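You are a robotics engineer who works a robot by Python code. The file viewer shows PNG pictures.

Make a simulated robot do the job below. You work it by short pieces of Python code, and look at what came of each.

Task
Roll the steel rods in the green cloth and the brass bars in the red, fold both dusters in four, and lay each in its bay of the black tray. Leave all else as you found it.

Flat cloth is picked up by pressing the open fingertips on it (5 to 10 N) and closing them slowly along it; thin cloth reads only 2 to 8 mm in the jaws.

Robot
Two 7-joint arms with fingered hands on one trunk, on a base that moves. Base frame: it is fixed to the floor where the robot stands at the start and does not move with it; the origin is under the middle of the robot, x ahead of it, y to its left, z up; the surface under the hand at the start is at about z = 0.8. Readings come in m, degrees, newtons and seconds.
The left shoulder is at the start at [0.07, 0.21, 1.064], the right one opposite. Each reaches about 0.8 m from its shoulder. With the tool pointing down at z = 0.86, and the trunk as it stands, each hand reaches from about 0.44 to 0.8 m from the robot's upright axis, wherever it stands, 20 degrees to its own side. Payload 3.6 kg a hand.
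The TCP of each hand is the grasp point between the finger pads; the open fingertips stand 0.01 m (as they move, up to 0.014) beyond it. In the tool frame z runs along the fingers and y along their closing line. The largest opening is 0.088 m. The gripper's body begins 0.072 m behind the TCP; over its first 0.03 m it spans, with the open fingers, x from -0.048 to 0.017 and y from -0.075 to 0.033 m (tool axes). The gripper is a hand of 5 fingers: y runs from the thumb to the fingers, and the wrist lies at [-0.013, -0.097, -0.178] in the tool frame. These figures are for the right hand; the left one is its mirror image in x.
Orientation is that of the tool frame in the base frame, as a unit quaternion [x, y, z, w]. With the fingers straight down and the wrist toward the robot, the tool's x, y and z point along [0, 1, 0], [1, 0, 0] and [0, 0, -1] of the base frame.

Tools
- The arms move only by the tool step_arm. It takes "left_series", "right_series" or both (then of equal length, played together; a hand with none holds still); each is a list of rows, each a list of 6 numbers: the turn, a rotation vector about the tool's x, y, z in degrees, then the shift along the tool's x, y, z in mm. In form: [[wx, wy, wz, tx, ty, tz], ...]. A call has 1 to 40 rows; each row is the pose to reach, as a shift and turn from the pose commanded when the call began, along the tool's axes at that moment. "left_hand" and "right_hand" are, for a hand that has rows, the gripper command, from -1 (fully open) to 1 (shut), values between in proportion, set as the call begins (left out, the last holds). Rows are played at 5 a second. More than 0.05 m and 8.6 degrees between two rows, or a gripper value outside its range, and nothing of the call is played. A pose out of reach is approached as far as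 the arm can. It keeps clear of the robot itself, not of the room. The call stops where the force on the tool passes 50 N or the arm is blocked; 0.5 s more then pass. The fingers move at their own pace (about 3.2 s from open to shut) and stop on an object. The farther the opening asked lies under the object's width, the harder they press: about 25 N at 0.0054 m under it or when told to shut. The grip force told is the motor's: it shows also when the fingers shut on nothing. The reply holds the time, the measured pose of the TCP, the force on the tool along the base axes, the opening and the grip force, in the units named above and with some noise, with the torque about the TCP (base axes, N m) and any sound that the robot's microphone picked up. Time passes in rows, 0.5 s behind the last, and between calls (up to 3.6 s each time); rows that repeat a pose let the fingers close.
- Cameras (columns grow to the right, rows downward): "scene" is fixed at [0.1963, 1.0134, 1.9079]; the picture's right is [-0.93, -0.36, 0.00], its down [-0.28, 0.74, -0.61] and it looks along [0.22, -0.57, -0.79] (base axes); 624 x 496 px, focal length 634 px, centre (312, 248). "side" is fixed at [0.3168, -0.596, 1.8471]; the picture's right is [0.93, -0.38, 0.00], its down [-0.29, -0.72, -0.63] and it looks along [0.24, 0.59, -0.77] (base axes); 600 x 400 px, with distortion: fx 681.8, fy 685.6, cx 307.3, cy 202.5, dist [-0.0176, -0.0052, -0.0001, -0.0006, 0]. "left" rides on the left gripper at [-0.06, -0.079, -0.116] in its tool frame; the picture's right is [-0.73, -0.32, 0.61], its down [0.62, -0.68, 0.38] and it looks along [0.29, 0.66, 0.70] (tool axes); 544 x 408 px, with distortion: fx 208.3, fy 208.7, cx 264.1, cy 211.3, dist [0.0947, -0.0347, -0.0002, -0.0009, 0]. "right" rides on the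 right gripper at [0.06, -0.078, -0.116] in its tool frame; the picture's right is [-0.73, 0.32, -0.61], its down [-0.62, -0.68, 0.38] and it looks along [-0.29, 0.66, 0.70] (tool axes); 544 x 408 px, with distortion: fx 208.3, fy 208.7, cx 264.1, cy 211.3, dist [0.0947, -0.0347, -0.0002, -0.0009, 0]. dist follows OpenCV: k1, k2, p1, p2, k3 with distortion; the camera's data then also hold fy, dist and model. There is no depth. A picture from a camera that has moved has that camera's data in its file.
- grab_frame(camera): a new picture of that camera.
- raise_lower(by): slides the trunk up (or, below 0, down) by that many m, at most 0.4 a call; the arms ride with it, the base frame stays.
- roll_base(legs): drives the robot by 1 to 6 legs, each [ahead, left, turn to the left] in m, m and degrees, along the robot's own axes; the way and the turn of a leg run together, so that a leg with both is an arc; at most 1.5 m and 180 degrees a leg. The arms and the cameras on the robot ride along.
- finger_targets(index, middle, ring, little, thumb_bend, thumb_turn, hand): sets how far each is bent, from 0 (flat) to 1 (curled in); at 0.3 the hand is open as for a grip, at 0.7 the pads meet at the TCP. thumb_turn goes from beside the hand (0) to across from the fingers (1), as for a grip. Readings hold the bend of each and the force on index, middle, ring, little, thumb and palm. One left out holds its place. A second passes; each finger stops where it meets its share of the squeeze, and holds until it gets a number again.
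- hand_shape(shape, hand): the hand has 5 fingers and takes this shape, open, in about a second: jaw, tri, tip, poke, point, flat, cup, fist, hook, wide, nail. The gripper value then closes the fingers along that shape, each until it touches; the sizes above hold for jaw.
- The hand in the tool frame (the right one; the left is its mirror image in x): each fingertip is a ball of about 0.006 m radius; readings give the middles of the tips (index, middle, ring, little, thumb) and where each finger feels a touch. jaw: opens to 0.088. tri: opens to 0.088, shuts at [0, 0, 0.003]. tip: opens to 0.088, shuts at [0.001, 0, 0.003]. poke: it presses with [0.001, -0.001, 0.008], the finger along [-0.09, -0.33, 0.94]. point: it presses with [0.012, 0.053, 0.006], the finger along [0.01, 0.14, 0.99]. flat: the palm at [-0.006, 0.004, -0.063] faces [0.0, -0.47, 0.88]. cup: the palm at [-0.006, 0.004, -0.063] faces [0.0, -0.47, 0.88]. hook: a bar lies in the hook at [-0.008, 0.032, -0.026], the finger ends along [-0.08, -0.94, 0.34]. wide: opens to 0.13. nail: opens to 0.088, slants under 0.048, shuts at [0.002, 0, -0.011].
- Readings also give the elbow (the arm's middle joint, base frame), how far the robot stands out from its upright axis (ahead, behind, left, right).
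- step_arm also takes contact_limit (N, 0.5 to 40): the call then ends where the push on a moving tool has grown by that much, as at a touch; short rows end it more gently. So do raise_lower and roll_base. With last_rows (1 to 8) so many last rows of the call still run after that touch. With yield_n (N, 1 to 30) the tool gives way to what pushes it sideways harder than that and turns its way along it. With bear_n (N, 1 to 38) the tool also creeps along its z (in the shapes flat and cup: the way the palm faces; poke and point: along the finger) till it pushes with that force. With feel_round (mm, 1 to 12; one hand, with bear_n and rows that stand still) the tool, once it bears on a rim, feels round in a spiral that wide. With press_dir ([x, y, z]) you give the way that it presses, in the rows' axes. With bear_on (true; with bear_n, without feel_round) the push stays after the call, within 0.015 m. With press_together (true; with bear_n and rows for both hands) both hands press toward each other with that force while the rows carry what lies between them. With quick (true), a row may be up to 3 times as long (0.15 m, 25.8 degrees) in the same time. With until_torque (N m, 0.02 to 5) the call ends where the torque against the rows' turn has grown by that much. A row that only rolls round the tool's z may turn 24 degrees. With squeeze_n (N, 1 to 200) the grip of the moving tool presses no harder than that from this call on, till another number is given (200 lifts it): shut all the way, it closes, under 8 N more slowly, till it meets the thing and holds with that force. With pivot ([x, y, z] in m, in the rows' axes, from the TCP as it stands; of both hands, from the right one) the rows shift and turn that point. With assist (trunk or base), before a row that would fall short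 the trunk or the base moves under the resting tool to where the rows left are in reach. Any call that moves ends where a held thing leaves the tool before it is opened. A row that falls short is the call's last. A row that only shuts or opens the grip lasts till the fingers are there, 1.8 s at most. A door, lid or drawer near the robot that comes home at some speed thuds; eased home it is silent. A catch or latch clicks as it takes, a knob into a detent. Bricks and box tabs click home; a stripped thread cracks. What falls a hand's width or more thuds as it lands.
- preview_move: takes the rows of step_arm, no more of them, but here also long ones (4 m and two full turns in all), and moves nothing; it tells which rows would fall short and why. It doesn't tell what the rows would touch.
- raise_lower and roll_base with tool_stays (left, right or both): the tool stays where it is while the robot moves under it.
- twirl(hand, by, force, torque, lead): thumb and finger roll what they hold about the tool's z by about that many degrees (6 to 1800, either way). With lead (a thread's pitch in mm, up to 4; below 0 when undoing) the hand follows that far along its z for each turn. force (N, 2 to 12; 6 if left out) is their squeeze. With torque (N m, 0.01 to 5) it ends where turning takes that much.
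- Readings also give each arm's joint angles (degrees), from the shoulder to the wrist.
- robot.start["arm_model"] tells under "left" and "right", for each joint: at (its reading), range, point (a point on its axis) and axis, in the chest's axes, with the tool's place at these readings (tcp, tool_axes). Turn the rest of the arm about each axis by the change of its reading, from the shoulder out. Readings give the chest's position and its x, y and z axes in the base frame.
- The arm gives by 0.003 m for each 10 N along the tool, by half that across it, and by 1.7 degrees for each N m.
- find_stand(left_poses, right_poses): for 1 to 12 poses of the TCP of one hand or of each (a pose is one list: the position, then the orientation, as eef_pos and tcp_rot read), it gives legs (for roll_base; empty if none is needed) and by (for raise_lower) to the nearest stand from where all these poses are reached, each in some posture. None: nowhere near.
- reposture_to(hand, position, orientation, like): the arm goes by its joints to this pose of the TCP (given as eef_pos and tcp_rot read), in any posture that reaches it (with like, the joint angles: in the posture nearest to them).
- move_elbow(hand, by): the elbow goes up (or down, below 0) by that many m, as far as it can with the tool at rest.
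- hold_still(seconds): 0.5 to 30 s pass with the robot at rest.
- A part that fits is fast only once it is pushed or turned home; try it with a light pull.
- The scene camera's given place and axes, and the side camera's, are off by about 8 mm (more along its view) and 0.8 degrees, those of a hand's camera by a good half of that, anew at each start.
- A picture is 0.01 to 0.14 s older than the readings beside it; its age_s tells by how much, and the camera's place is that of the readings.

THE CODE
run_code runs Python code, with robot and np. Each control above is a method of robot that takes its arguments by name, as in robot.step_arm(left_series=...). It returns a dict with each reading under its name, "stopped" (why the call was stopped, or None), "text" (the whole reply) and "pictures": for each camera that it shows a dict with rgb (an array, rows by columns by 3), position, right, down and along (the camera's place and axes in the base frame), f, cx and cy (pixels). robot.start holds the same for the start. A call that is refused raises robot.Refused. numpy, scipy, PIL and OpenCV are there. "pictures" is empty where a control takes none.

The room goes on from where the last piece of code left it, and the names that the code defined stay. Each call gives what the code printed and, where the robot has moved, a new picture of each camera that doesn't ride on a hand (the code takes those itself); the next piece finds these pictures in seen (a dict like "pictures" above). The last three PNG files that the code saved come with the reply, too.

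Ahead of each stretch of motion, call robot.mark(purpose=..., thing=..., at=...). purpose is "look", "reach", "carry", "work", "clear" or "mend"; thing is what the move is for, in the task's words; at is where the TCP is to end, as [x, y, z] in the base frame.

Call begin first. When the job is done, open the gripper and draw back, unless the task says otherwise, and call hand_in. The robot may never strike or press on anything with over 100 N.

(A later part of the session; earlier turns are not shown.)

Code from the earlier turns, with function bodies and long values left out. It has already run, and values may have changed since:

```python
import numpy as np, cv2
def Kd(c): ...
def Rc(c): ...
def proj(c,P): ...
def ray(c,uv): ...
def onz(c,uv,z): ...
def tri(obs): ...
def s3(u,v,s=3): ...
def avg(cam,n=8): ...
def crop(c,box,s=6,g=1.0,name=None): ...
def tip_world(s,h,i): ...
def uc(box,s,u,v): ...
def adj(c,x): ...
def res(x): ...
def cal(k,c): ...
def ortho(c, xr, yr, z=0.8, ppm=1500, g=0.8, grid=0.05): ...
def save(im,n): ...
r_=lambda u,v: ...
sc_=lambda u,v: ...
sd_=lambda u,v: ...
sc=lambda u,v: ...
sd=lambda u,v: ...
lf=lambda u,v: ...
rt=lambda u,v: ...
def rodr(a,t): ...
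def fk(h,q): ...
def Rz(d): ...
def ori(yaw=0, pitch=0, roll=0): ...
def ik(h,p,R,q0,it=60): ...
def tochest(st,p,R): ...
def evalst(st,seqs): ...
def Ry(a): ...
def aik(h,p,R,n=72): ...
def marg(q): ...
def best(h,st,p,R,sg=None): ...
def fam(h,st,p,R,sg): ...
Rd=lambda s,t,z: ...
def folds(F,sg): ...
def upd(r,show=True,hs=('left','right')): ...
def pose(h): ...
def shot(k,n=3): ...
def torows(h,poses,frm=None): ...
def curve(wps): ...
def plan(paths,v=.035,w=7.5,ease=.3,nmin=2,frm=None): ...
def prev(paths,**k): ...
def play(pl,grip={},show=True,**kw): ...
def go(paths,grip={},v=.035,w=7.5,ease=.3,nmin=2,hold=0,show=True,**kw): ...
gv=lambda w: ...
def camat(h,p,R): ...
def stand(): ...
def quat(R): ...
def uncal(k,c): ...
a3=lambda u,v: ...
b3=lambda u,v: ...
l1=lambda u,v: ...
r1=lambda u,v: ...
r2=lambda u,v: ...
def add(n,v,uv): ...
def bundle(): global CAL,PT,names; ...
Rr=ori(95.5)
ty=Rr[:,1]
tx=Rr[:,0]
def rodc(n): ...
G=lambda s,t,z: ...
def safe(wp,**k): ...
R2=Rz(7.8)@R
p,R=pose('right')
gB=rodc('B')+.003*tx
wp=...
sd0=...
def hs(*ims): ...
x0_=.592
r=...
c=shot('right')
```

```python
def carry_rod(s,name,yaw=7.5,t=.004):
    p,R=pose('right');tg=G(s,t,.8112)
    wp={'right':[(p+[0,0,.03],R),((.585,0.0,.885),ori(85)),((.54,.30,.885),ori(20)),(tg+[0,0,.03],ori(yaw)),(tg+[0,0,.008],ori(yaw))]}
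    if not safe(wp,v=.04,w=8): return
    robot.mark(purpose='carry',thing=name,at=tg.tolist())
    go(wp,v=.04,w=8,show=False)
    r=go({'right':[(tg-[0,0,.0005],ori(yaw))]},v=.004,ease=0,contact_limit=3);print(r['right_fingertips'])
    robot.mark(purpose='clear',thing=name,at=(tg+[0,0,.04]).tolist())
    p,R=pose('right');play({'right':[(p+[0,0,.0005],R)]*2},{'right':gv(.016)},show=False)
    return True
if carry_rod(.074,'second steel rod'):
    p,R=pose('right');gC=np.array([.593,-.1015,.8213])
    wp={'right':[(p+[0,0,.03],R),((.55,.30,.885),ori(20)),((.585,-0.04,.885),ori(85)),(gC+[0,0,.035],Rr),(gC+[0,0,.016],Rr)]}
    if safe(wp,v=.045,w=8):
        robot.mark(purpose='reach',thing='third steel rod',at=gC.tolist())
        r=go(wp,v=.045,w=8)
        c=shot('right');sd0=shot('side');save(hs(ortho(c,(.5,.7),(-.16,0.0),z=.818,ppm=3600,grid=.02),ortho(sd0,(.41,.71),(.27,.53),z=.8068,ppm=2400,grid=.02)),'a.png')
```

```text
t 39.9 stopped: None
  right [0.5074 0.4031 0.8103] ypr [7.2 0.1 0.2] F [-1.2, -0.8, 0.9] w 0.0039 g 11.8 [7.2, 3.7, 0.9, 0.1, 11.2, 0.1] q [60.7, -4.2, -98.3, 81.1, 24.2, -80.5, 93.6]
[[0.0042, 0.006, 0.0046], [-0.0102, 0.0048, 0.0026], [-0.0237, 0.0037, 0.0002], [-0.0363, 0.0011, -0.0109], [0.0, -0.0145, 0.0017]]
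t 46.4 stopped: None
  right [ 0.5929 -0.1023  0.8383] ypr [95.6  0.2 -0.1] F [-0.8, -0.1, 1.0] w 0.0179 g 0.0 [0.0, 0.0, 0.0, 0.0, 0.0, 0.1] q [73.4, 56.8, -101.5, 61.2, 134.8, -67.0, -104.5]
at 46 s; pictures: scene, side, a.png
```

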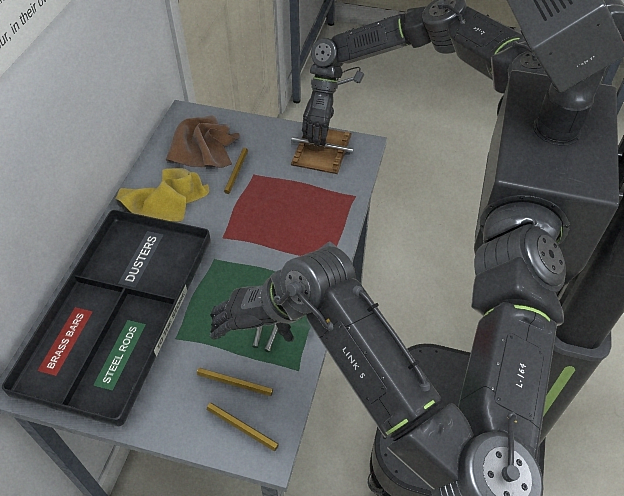

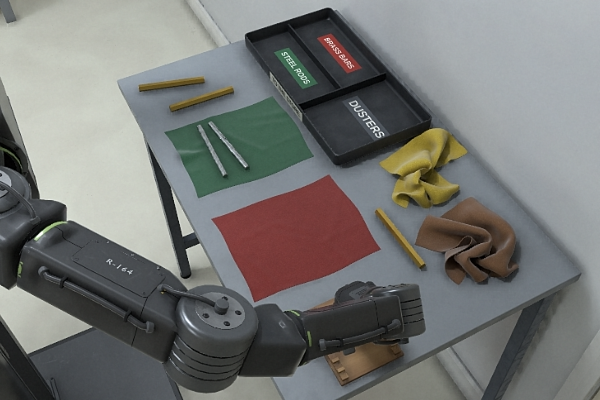

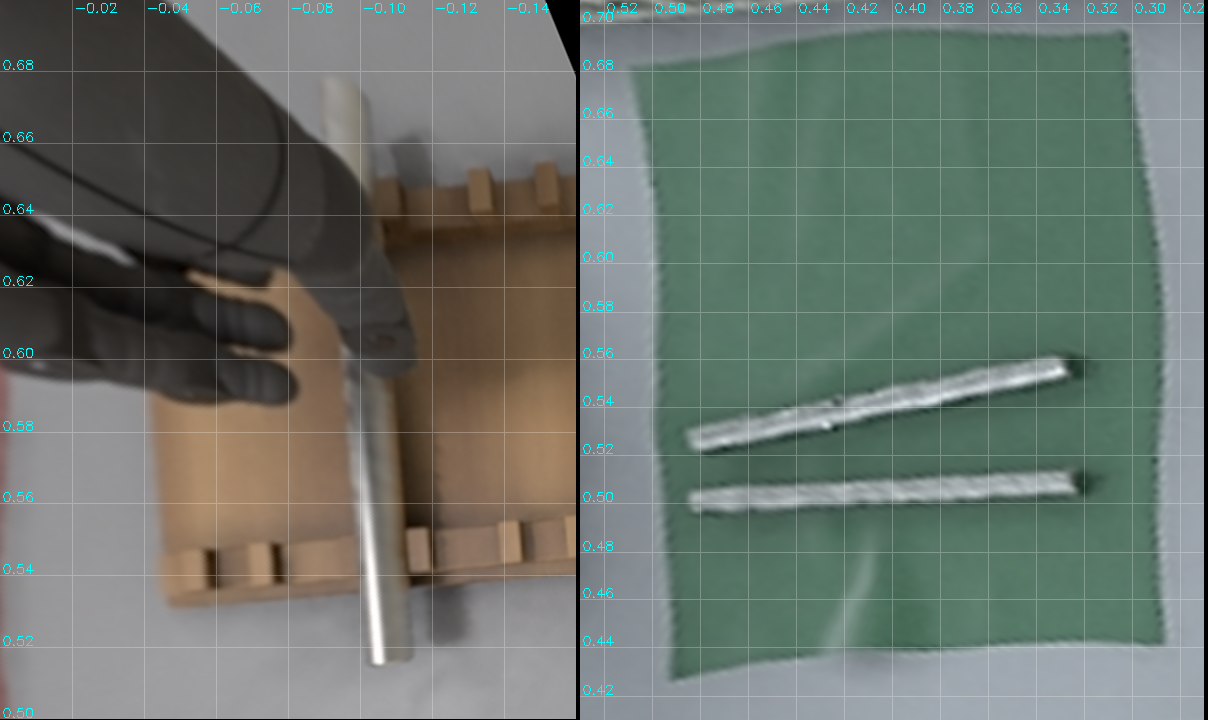

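```python
gC=np.array([.593,-.1005,.8213])
r=go({'right':[(gC-[0,.0012,0],Rr)]},v=.007,ease=0,show=False)
r=go({'right':[(gC+[0,.001,0],Rr)]},{'right':1},hold=3,squeeze_n=12);print(r['right_fingertips'])
if r['right_finger_force']>8 and r['right_width']>.003 and carry_rod(.047,'third steel rod',yaw=8.5,t=.004):
    p,R=pose('right')
    robot.mark(purpose='work',thing='gather the steel rods side by side',at=G(.076,.006,.826).tolist())
    go({'right':[(p+[0,0,.016],R)]},v=.012,ease=0,show=False)
    go({'right':[(G(.076,.006,.828),ori(5))]},{'right':-1},nmin=9)
    c=shot('right');save(hs(ortho(c,(.41,.71),(.27,.53),z=.8068,ppm=2400,grid=.02),crop(c,(60,60,460,408),2,.8)),'a.png')
```

```text
t 48.9 stopped: None
  right [ 0.5931 -0.0993  0.821 ] ypr [95.2  0.2 -0.1] F [-0.3, -0.2, 0.5] w 0.0059 g 11.7 [5.3, 3.3, 3.2, 0.0, 11.6, 0.0] q [70.9, 55.1, -100.7, 58.8, 135.2, -66.0, -105.8]
[[0.0038, 0.0079, 0.003], [-0.0089, 0.0089, 0.0032], [-0.0244, 0.0072, 0.0011], [-0.0362, 0.0045, -0.0098], [0.0001, -0.0115, 0.0032]]
t 55.6 stopped: stopped in row 3 (right hand): the force on the tool changed by as much as was asked; the commanded pose now lies on the row's line, as far along as the tool got
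  right [0.4808 0.4012 0.8129] ypr [ 8.6  0.  -0.2] F [-1.0, -0.3, 1.1] w 0.0053 g 11.8 [6.0, 6.0, 2.0, 0.1, 12.4, 0.0] q [65.8, -4.9, -105.7, 86.5, 28.5, -81.3, 101.1]
[[0.0037, 0.0091, 0.0031], [-0.0092, 0.0068, 0.0027], [-0.0236, 0.0048, 0.0002], [-0.0366, 0.0042, -0.0104], [-0.0004, -0.0105, 0.003]]
t 60.2 stopped: None
  right [0.5094 0.4056 0.8288] ypr [4.9 0.2 0. ] F [-1.4, -1.2, -0.1] w 0.082 g 0.0 [0.1, 0.0, 0.1, 0.1, 0.1, 0.0] q [67.4, -5.9, -102.7, 81.9, 31.2, -81.1, 99.4]
at 60 s; pictures: scene, side, a.png
```

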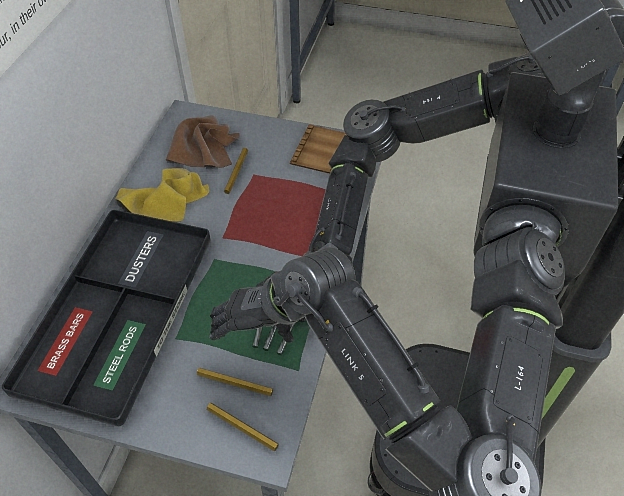

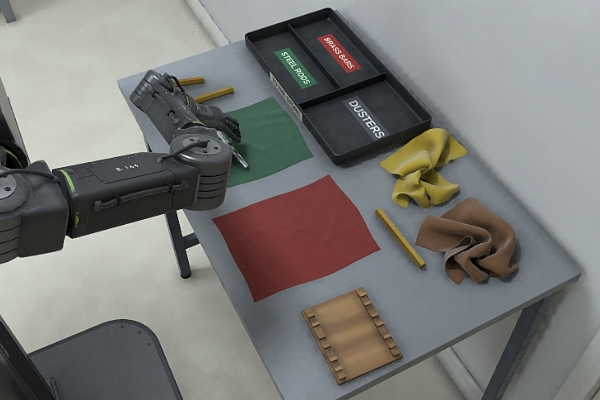

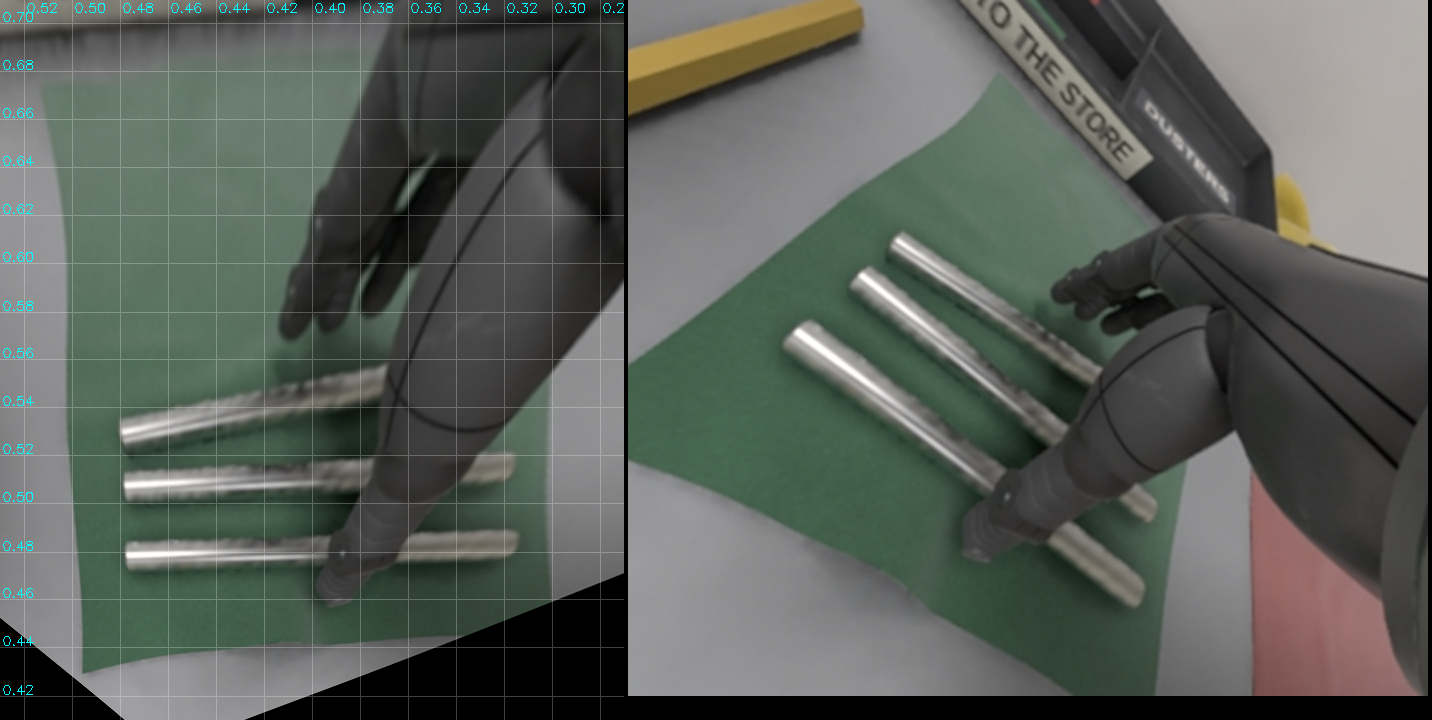

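```python
robot.mark(purpose='work',thing='gather the steel rods side by side',at=G(.063,.006,.8145).tolist())
go({'right':[(G(.079,.006,.8145),ori(5))]},v=.007,ease=0,show=False)
r=go({'right':[(G(.063,.006,.8145),ori(4))]},{'right':gv(.028)},nmin=11,ease=0,hold=1,squeeze_n=8);print(r['right_fingertips'])
c=shot('right');save(hs(ortho(c,(.41,.71),(.27,.53),z=.8068,ppm=2400,grid=.02),crop(c,(60,60,460,408),2,.8)),'a.png')
```

```text
t 64.5 stopped: None
  right [0.4968 0.4039 0.8157] ypr [ 4.   0.1 -0.1] F [1.5, 0.2, 2.9] w 0.0311 g 5.2 [2.0, 1.7, 0.3, 0.0, 2.2, 0.0] q [66.9, -6.7, -105.5, 82.1, 30.9, -81.4, 103.0]
[[0.0049, 0.0238, 0.0037], [-0.0089, 0.024, 0.0029], [-0.0232, 0.0207, 0.0009], [-0.0352, 0.0211, -0.0101], [-0.001, -0.0152, 0.0004]]
at 65 s; pictures: scene, side, a.png
```

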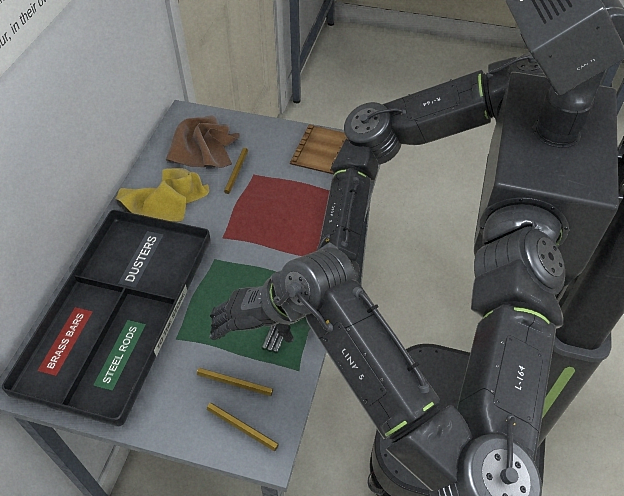

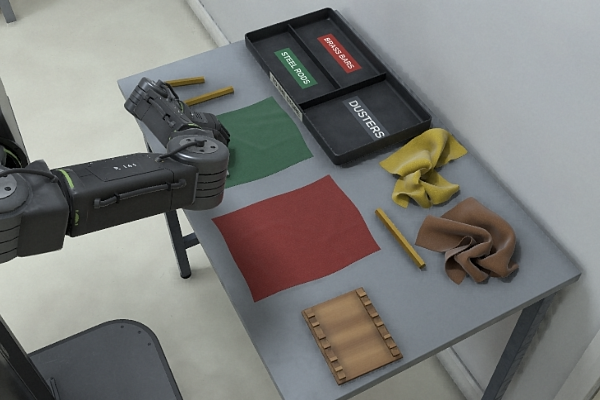

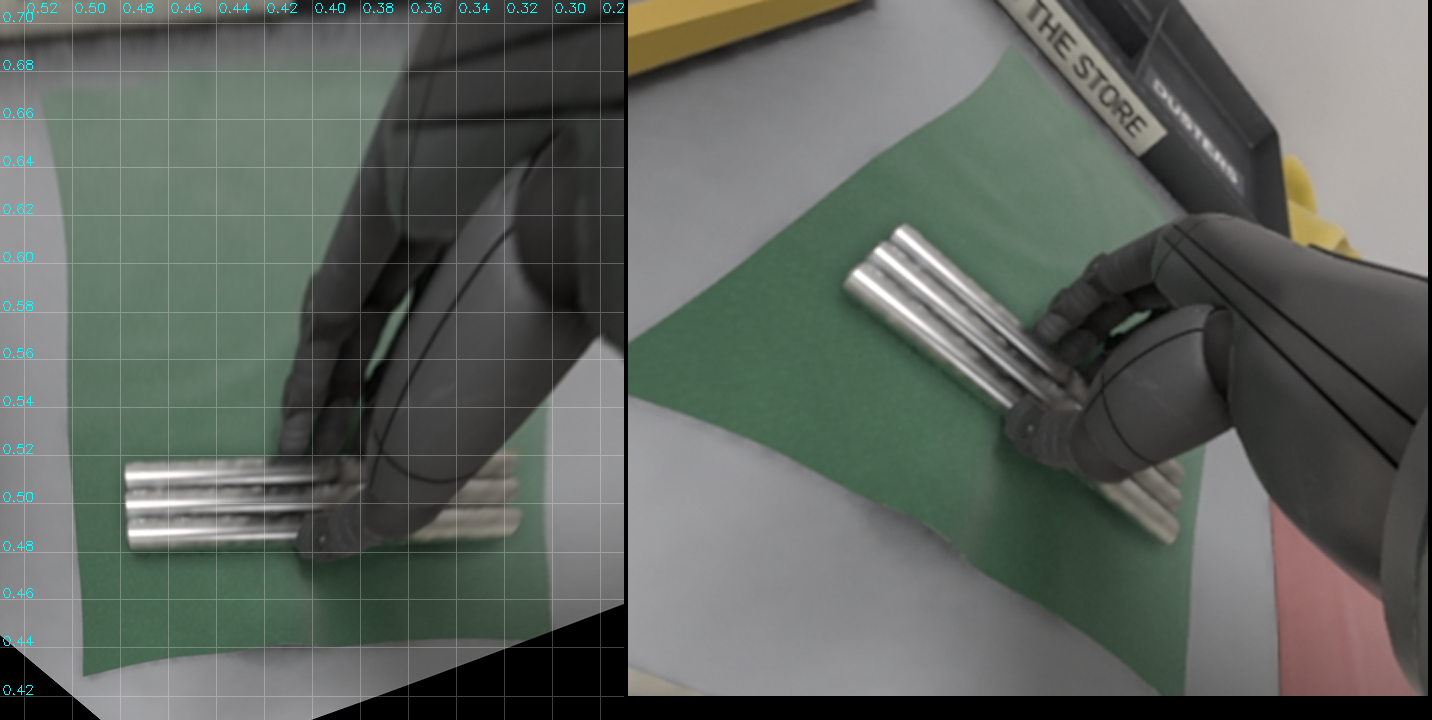

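```python
pR,RR=pose('right');pL,RL=pose('left')
for tt,rl in [(.083,0),(.083,5),(.09,0)]:
    wp={'right':[(pR+[0,0,.025],RR),(G(.022,-tt,.83),ori(4,0,rl)),(G(.022,-tt,.812),ori(4,0,rl))],'left':[(G(.02,tt+.02,.9),ori(4,0,-rl)),(G(.02,tt,.812),ori(4,0,-rl))]}
    prev(wp)
for h,sg in(('left',1),('right',-1)): print(fam(h,stand(),G(.02,sg*.083,.812),ori(4),-1),fam(h,stand(),G(.02,sg*.083,.9),ori(4),-1))
```

```text
13 left hand would fall short: row 11, 12, 13 (row 11: joint 1, 2 at its end (1 is at the shoulder); short by 0.003 m and 0.0 degrees; the last pose is in reach with the trunk moved by -0.1 m; with assist the robot looks for a place from which the rows are in reach)
left fingertips at the last pose, as now bent (base frame): [[0.497, 0.475, 0.811], [0.497, 0.489, 0.81], [0.496, 0.503, 0.813], [0.493, 0.516, 0.829], [0.398, 0.474, 0.812]]
right fingertips at the last pose, as now bent (base frame): [[0.485, 0.319, 0.808], [0.486, 0.305, 0.808], [0.483, 0.291, 0.81], [0.485, 0.278, 0.82], [0.445, 0.311, 0.81]]
13 left hand would fall short: row 12, 13 (row 12: joint 1, 2 at its end (1 is at the shoulder); short by 0.015 m and 0.0 degrees; the last pose is in reach with the trunk moved by -0.05 m; with assist the robot looks for a place from which the rows are in reach)
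left fingertips at the last pose, as now bent (base frame): [[0.497, 0.475, 0.812], [0.497, 0.489, 0.809], [0.496, 0.503, 0.811], [0.493, 0.517, 0.826], [0.398, 0.473, 0.812]]
right fingertips at the last pose, as now bent (base frame): [[0.485, 0.32, 0.808], [0.486, 0.306, 0.807], [0.483, 0.291, 0.808], [0.485, 0.277, 0.817], [0.445, 0.312, 0.81]]
12 left hand would fall short: row 11, 12 (row 11: joint 1, 2 at its end (1 is at the shoulder); short by 0.017 m and 0.0 degrees; the last pose is in reach with the trunk moved by 0.05 m; with assist the robot looks for a place from which the rows are in reach)
left fingertips at the last pose, as now bent (base frame): [[0.497, 0.482, 0.811], [0.497, 0.496, 0.81], [0.496, 0.51, 0.813], [0.493, 0.523, 0.829], [0.397, 0.481, 0.812]]
right fingertips at the last pose, as now bent (base frame): [[0.485, 0.312, 0.808], [0.486, 0.298, 0.808], [0.483, 0.284, 0.81], [0.485, 0.271, 0.82], [0.446, 0.305, 0.81]]
(17, array([ 31.,  65., -71., 127.,  13., -63.,  75.]), array([ 0.1552,  0.4767, -0.1279])) (6, array([ 24.,  67., -48., 138.,  27., -75.,  65.]), array([ 0.1427,  0.4841, -0.12  ]))
(10, array([  91.,   -6., -133.,  105.,   42.,  -71.,  135.]), array([ 0.3705, -0.1556, -0.0163])) (14, array([ 111.,   -8., -131.,  115.,   56.,  -65.,  137.]), array([ 0.3555, -0.1437,  0.0877]))
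at 65 s; pictures: scene, side
```

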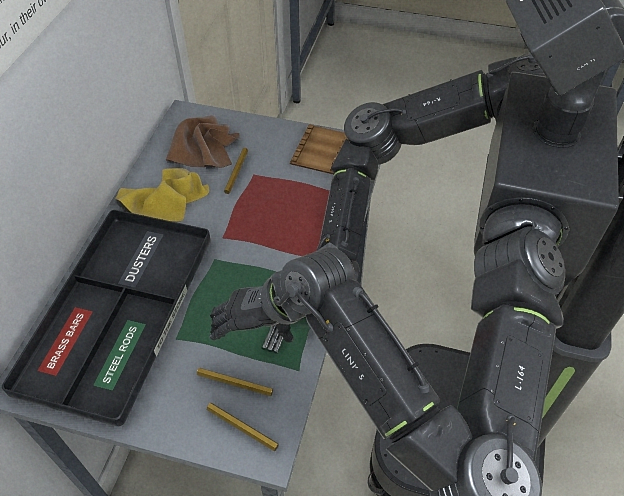

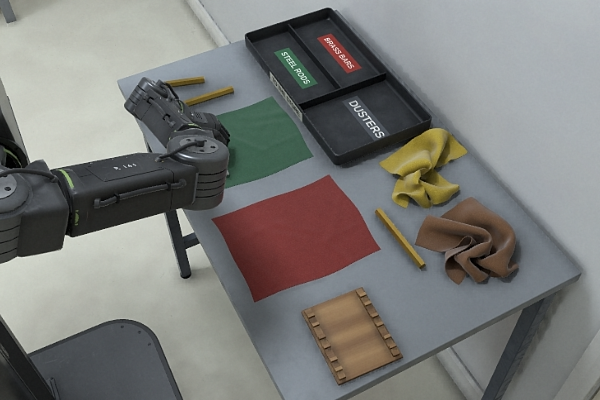

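```python
pR,RR=pose('right')
robot.mark(purpose='reach',thing='near hem of the green cloth',at=G(.022,-.083,.812).tolist())
R2=Rz(2.5)@RR
play({'right':[(pR,Rz(1.3)@RR),(pR,R2)]},show=False)
play({'right':[(pR+[.001,0,.002],R2),(pR+[.002,0,.008],R2),(pR+[.002,0,.018],R2)]},{'right':gv(.040)},show=False)
go({'right':[(G(.04,-.05,.838),ori(4)),(G(.022,-.083,.83),ori(4))]},{'right':gv(.022)})
robot.mark(purpose='reach',thing='near hem of the green cloth',at=G(.022,.083,.812).tolist())
try:
    upd(robot.reposture_to(hand='left',position=G(.03,.095,.885).tolist(),orientation=quat(ori(4)),like=[55,65,-92,128,25,-65,85]))
    go({'left':[(G(.022,.083,.83),ori(4))]},{'left':gv(.022)},nmin=9)
except robot.Refused as e: print(e)
def look(xr,yr,z=.8015,ppm=2400,cs=('left','right'),raw=True):
    global CL
    CL={k:shot(k) for k in cs}
    save(hs(*[ortho(CL[k],xr,yr,z=z,ppm=ppm,grid=.02) for k in cs]),'a.png')
    if raw: save(hs(*[crop(CL[k],(0,0,544,408),1.75,.75) for k in cs if k in('left','right')]),'b.png')
look((.39,.6),(.26,.53),ppm=3000)
```

```text
t 68.3 stopped: None
  right [0.4616 0.3127 0.8303] ypr [ 4.   0.1 -0.1] F [-0.8, -0.3, 0.0] w 0.0224 g 0.0 [0.1, 0.1, 0.1, 0.1, 0.0, 0.0] q [82.0, 3.4, -120.6, 108.0, 36.6, -81.1, 122.4]
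t 72.9 stopped: None
  left [0.4571 0.4911 0.8853] ypr [ 3.9  0.1 -0.2] F [0.2, 0.4, 0.2] w 0.0876 g 0.0 [0.0, 0.0, 0.0, 0.1, 0.0, 0.0] q [56.4, 72.3, -85.8, 134.6, 26.0, -64.7, 76.6]
  right [0.4617 0.3125 0.8307] ypr [ 4.   0.2 -0.2] F [-0.2, -0.7, 0.1] w 0.0213 g 0.0 [0.0, 0.1, 0.0, 0.1, 0.1, 0.0] q [82.1, 3.4, -120.6, 107.9, 36.8, -81.1, 122.4]
t 75.1 stopped: None
  left [0.4509 0.4781 0.8296] ypr [ 3.8  0.1 -0.2] F [-0.1, 0.6, 0.8] w 0.021 g 0.0 [0.0, 0.1, 0.1, 0.0, 0.0, 0.0] q [49.0, 67.0, -88.3, 129.2, 15.3, -62.7, 81.9]
at 75 s; pictures: scene, side, a.png, b.png
```

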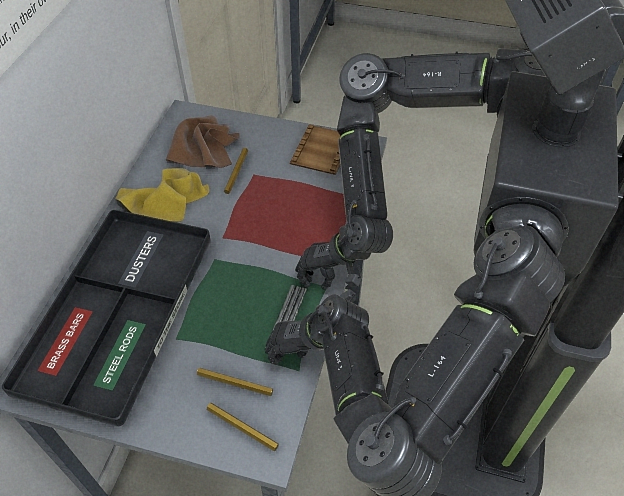

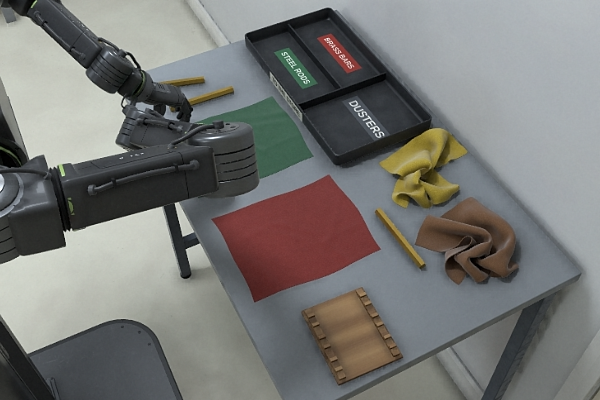

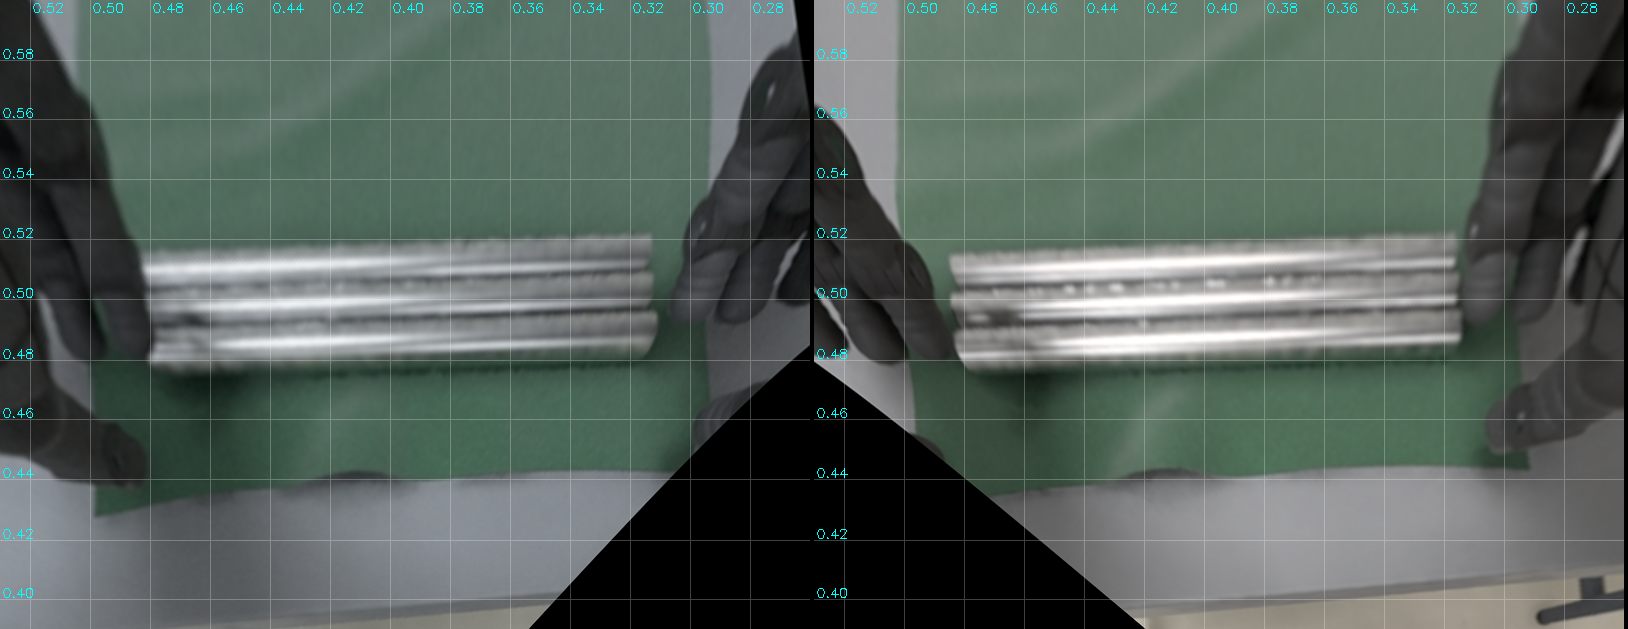

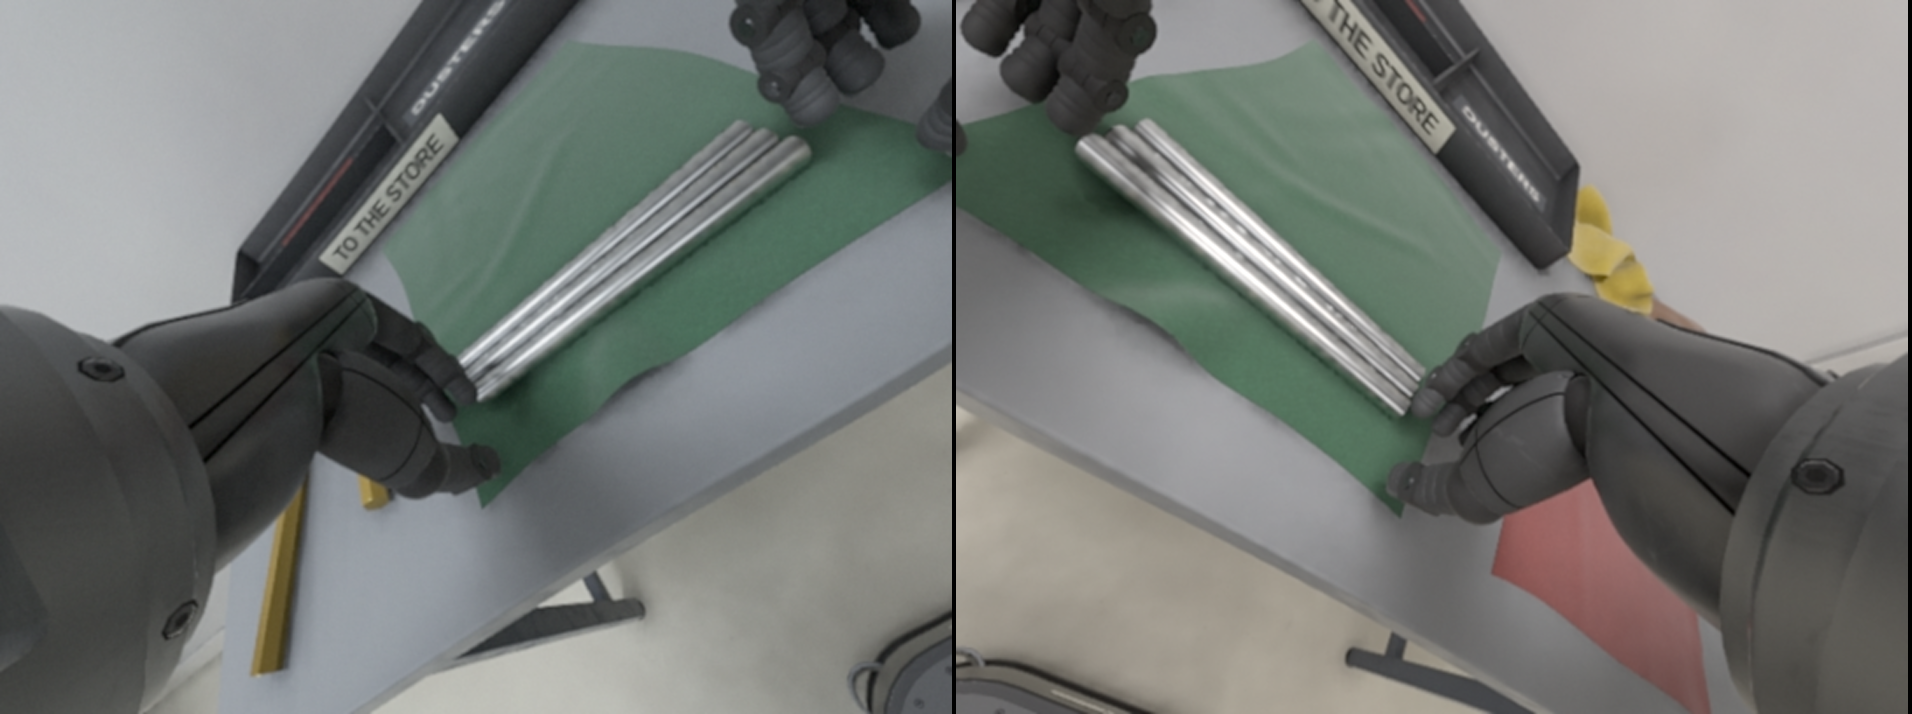

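```python
R4=ori(4)
robot.mark(purpose='reach',thing='near hem of the green cloth',at=[.4635,.3095,.811])
go({'left':[((.4525,.480,.8135),R4)],'right':[((.4638,.3095,.8135),R4)]},v=.008,ease=0,show=False)
Z6=[[0,0,0,0,0,0]]
robot.mark(purpose='work',thing='pinch up the near hem of the green cloth',at=[.469,.31,.811])
r=upd(robot.step_arm(left_series=Z6*4,right_series=Z6*4,bear_n=6));print(r['left_fingertips'],r['right_fingertips'])
rows=[[0,0,0,0,min(6,1.2*(i+1)),0] for i in range(9)]
r=upd(robot.step_arm(left_series=rows,right_series=rows,left_hand=1,right_hand=1,bear_n=6,squeeze_n=7));print(r['left_fingertips'],r['right_fingertips'])
look((.39,.6),(.26,.53),ppm=3000)
```

```text
t 77.8 stopped: None
  left [0.4517 0.4802 0.8098] ypr [ 4.3 -0.3  0.4] F [0.4, 0.3, 9.2] w 0.0221 g 0.0 [0.1, 0.0, 0.1, 0.0, 1.6, 0.0] q [46.6, 65.4, -88.7, 126.0, 11.9, -61.5, 83.4]
  right [0.4635 0.3097 0.8102] ypr [ 4.  -0.1  0.2] F [0.0, 0.0, 3.5] w 0.0221 g 0.1 [0.4, 0.0, 0.0, 0.0, 1.6, 0.0] q [79.4, 3.5, -122.2, 105.4, 33.6, -79.3, 122.9]
[[-0.0049, 0.0178, 0.0019], [0.0099, 0.0168, 0.0032], [0.0232, 0.0167, 0.0007], [0.0362, 0.0199, -0.0099], [0.0009, -0.018, 0.0024]] [[0.0043, 0.0173, 0.0031], [-0.0086, 0.0175, 0.0022], [-0.0236, 0.0169, 0.0002], [-0.0364, 0.0198, -0.0103], [0.0, -0.0182, 0.0021]]
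t 79.8 stopped: None
  left [0.4578 0.4808 0.8107] ypr [ 4.3 -0.3  0.5] F [-1.0, -0.3, 6.4] w 0.0 g 6.7 [0.0, 0.1, 0.0, 0.0, 0.7, 0.1] q [47.2, 64.9, -88.4, 125.1, 12.8, -61.4, 82.6]
  right [0.4695 0.3102 0.811 ] ypr [ 4.1 -0.1  0.2] F [-1.0, -1.0, 6.6] w 0.0 g 6.6 [0.0, 0.1, 0.0, 0.1, 0.2, 0.0] q [79.6, 3.8, -121.9, 104.6, 33.9, -78.4, 121.9]
[[-0.0049, 0.0045, 0.0034], [0.0092, 0.0008, 0.0041], [0.0228, -0.0017, 0.0013], [0.0354, 0.0, -0.0096], [-0.0003, -0.0055, 0.0039]] [[0.0063, 0.0032, 0.0042], [-0.0083, 0.0004, 0.0035], [-0.0225, -0.0005, -0.0003], [-0.0362, -0.0003, -0.0103], [0.0011, -0.0069, 0.0042]]
at 80 s; pictures: scene, side, a.png, b.png
```

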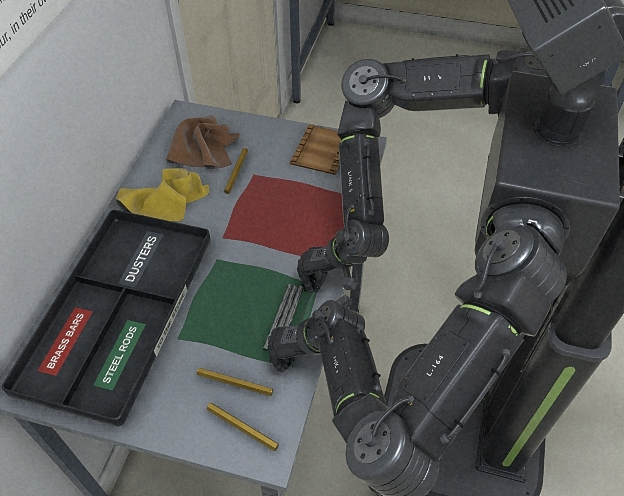

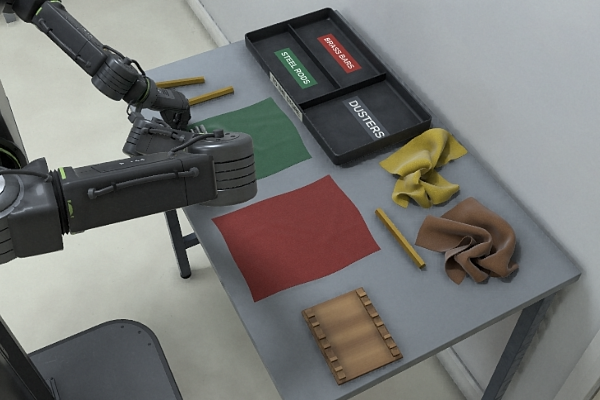

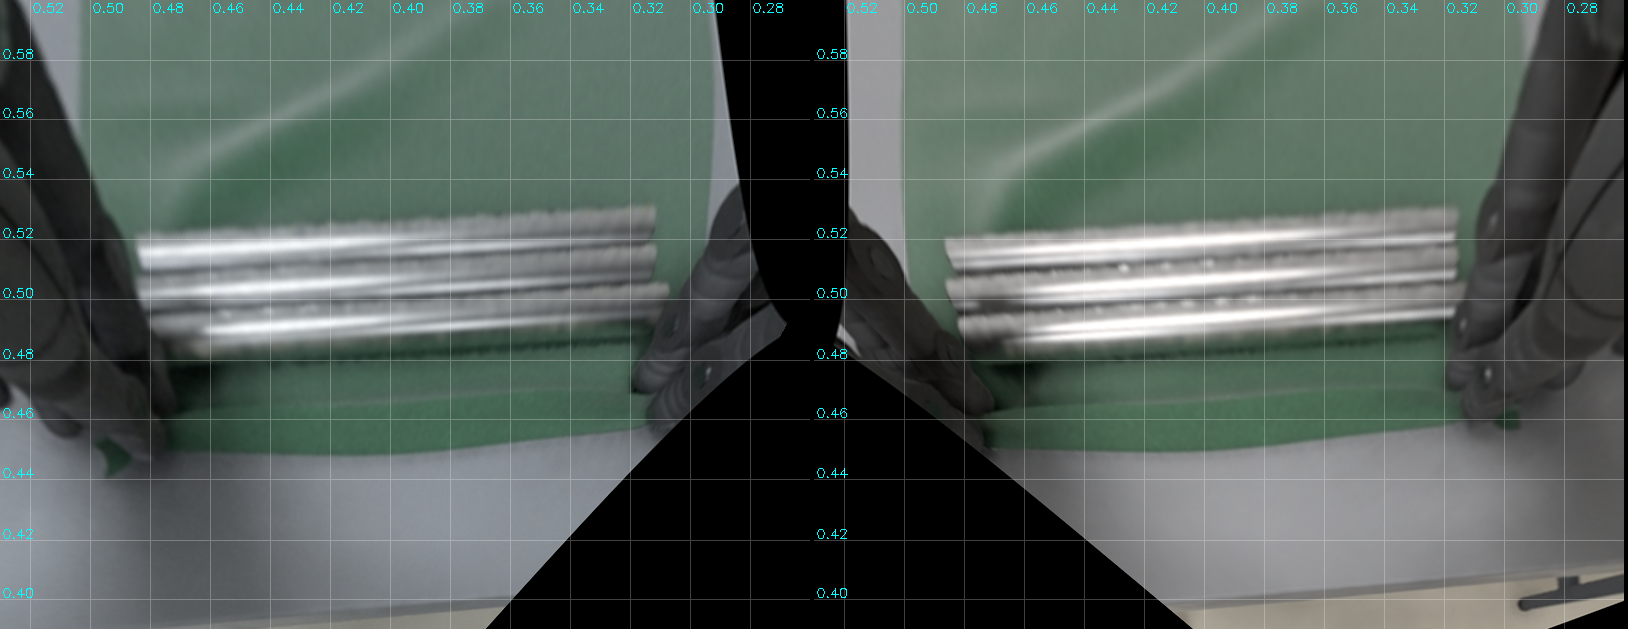

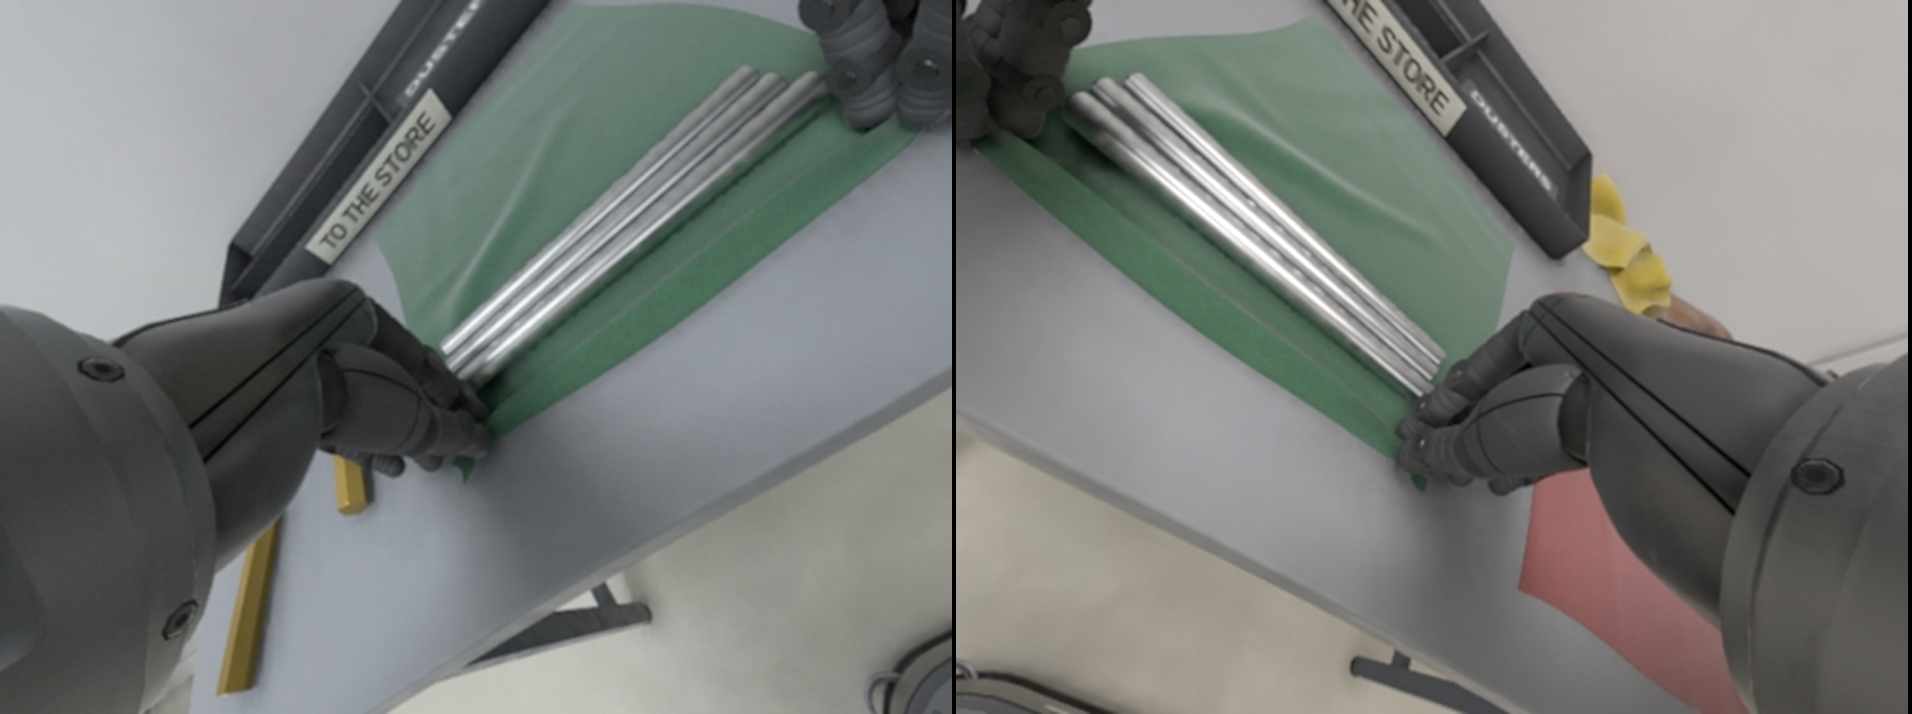

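```python
B0={h:pose(h)[0] for h in('left','right')}
U=Rz(4)@[1,0,0];UZ=np.array([0,0,1.])
def both(pts,base=None,yaw=4,**k):
    base=base or B0
    return go({h:[(base[h]+U*a*1e-3+UZ*b*1e-3,ori(yaw,pt)) for a,b,pt in pts] for h in base},**k)
robot.mark(purpose='work',thing='fold the green hem over the steel rods',at=(B0['right']+U*.036+UZ*.014).tolist())
upd(robot.step_arm(left_series=Z6,right_series=Z6,left_hand=1,right_hand=1,squeeze_n=22),False)
r=both([(2,8,0),(9,16,3),(20,20,8)],v=.006);print(r['left_fingertips'],r['right_fingertips'])
look((.39,.6),(.26,.53),ppm=3000)
```

```text
t 82.5 stopped: None
  left [0.4776 0.4821 0.8285] ypr [4.1 8.  0. ] F [0.5, -2.2, -0.2] w 0.0 g 21.9 [0.1, 0.1, 0.0, 0.0, 0.1, 0.0] q [54.1, 62.9, -86.1, 121.1, 32.2, -63.0, 71.7]
  right [0.4898 0.3109 0.8292] ypr [ 3.6  7.8 -0.2] F [-1.3, 2.9, 0.1] w 0.0 g 21.8 [0.0, 0.1, 0.0, 0.1, 0.0, 0.0] q [82.2, 6.5, -116.7, 101.0, 45.7, -73.2, 111.4]
[[-0.0066, 0.0023, 0.0044], [0.0099, 0.0012, 0.0036], [0.0228, -0.0017, 0.0013], [0.0354, 0.0, -0.0096], [0.0, -0.0049, 0.004]] [[0.0044, 0.0022, 0.0028], [-0.011, -0.0001, 0.0054], [-0.0225, -0.0005, -0.0003], [-0.0362, -0.0003, -0.0103], [-0.0012, -0.0032, 0.0027]]
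at 83 s; pictures: scene, side, a.png, b.png
```

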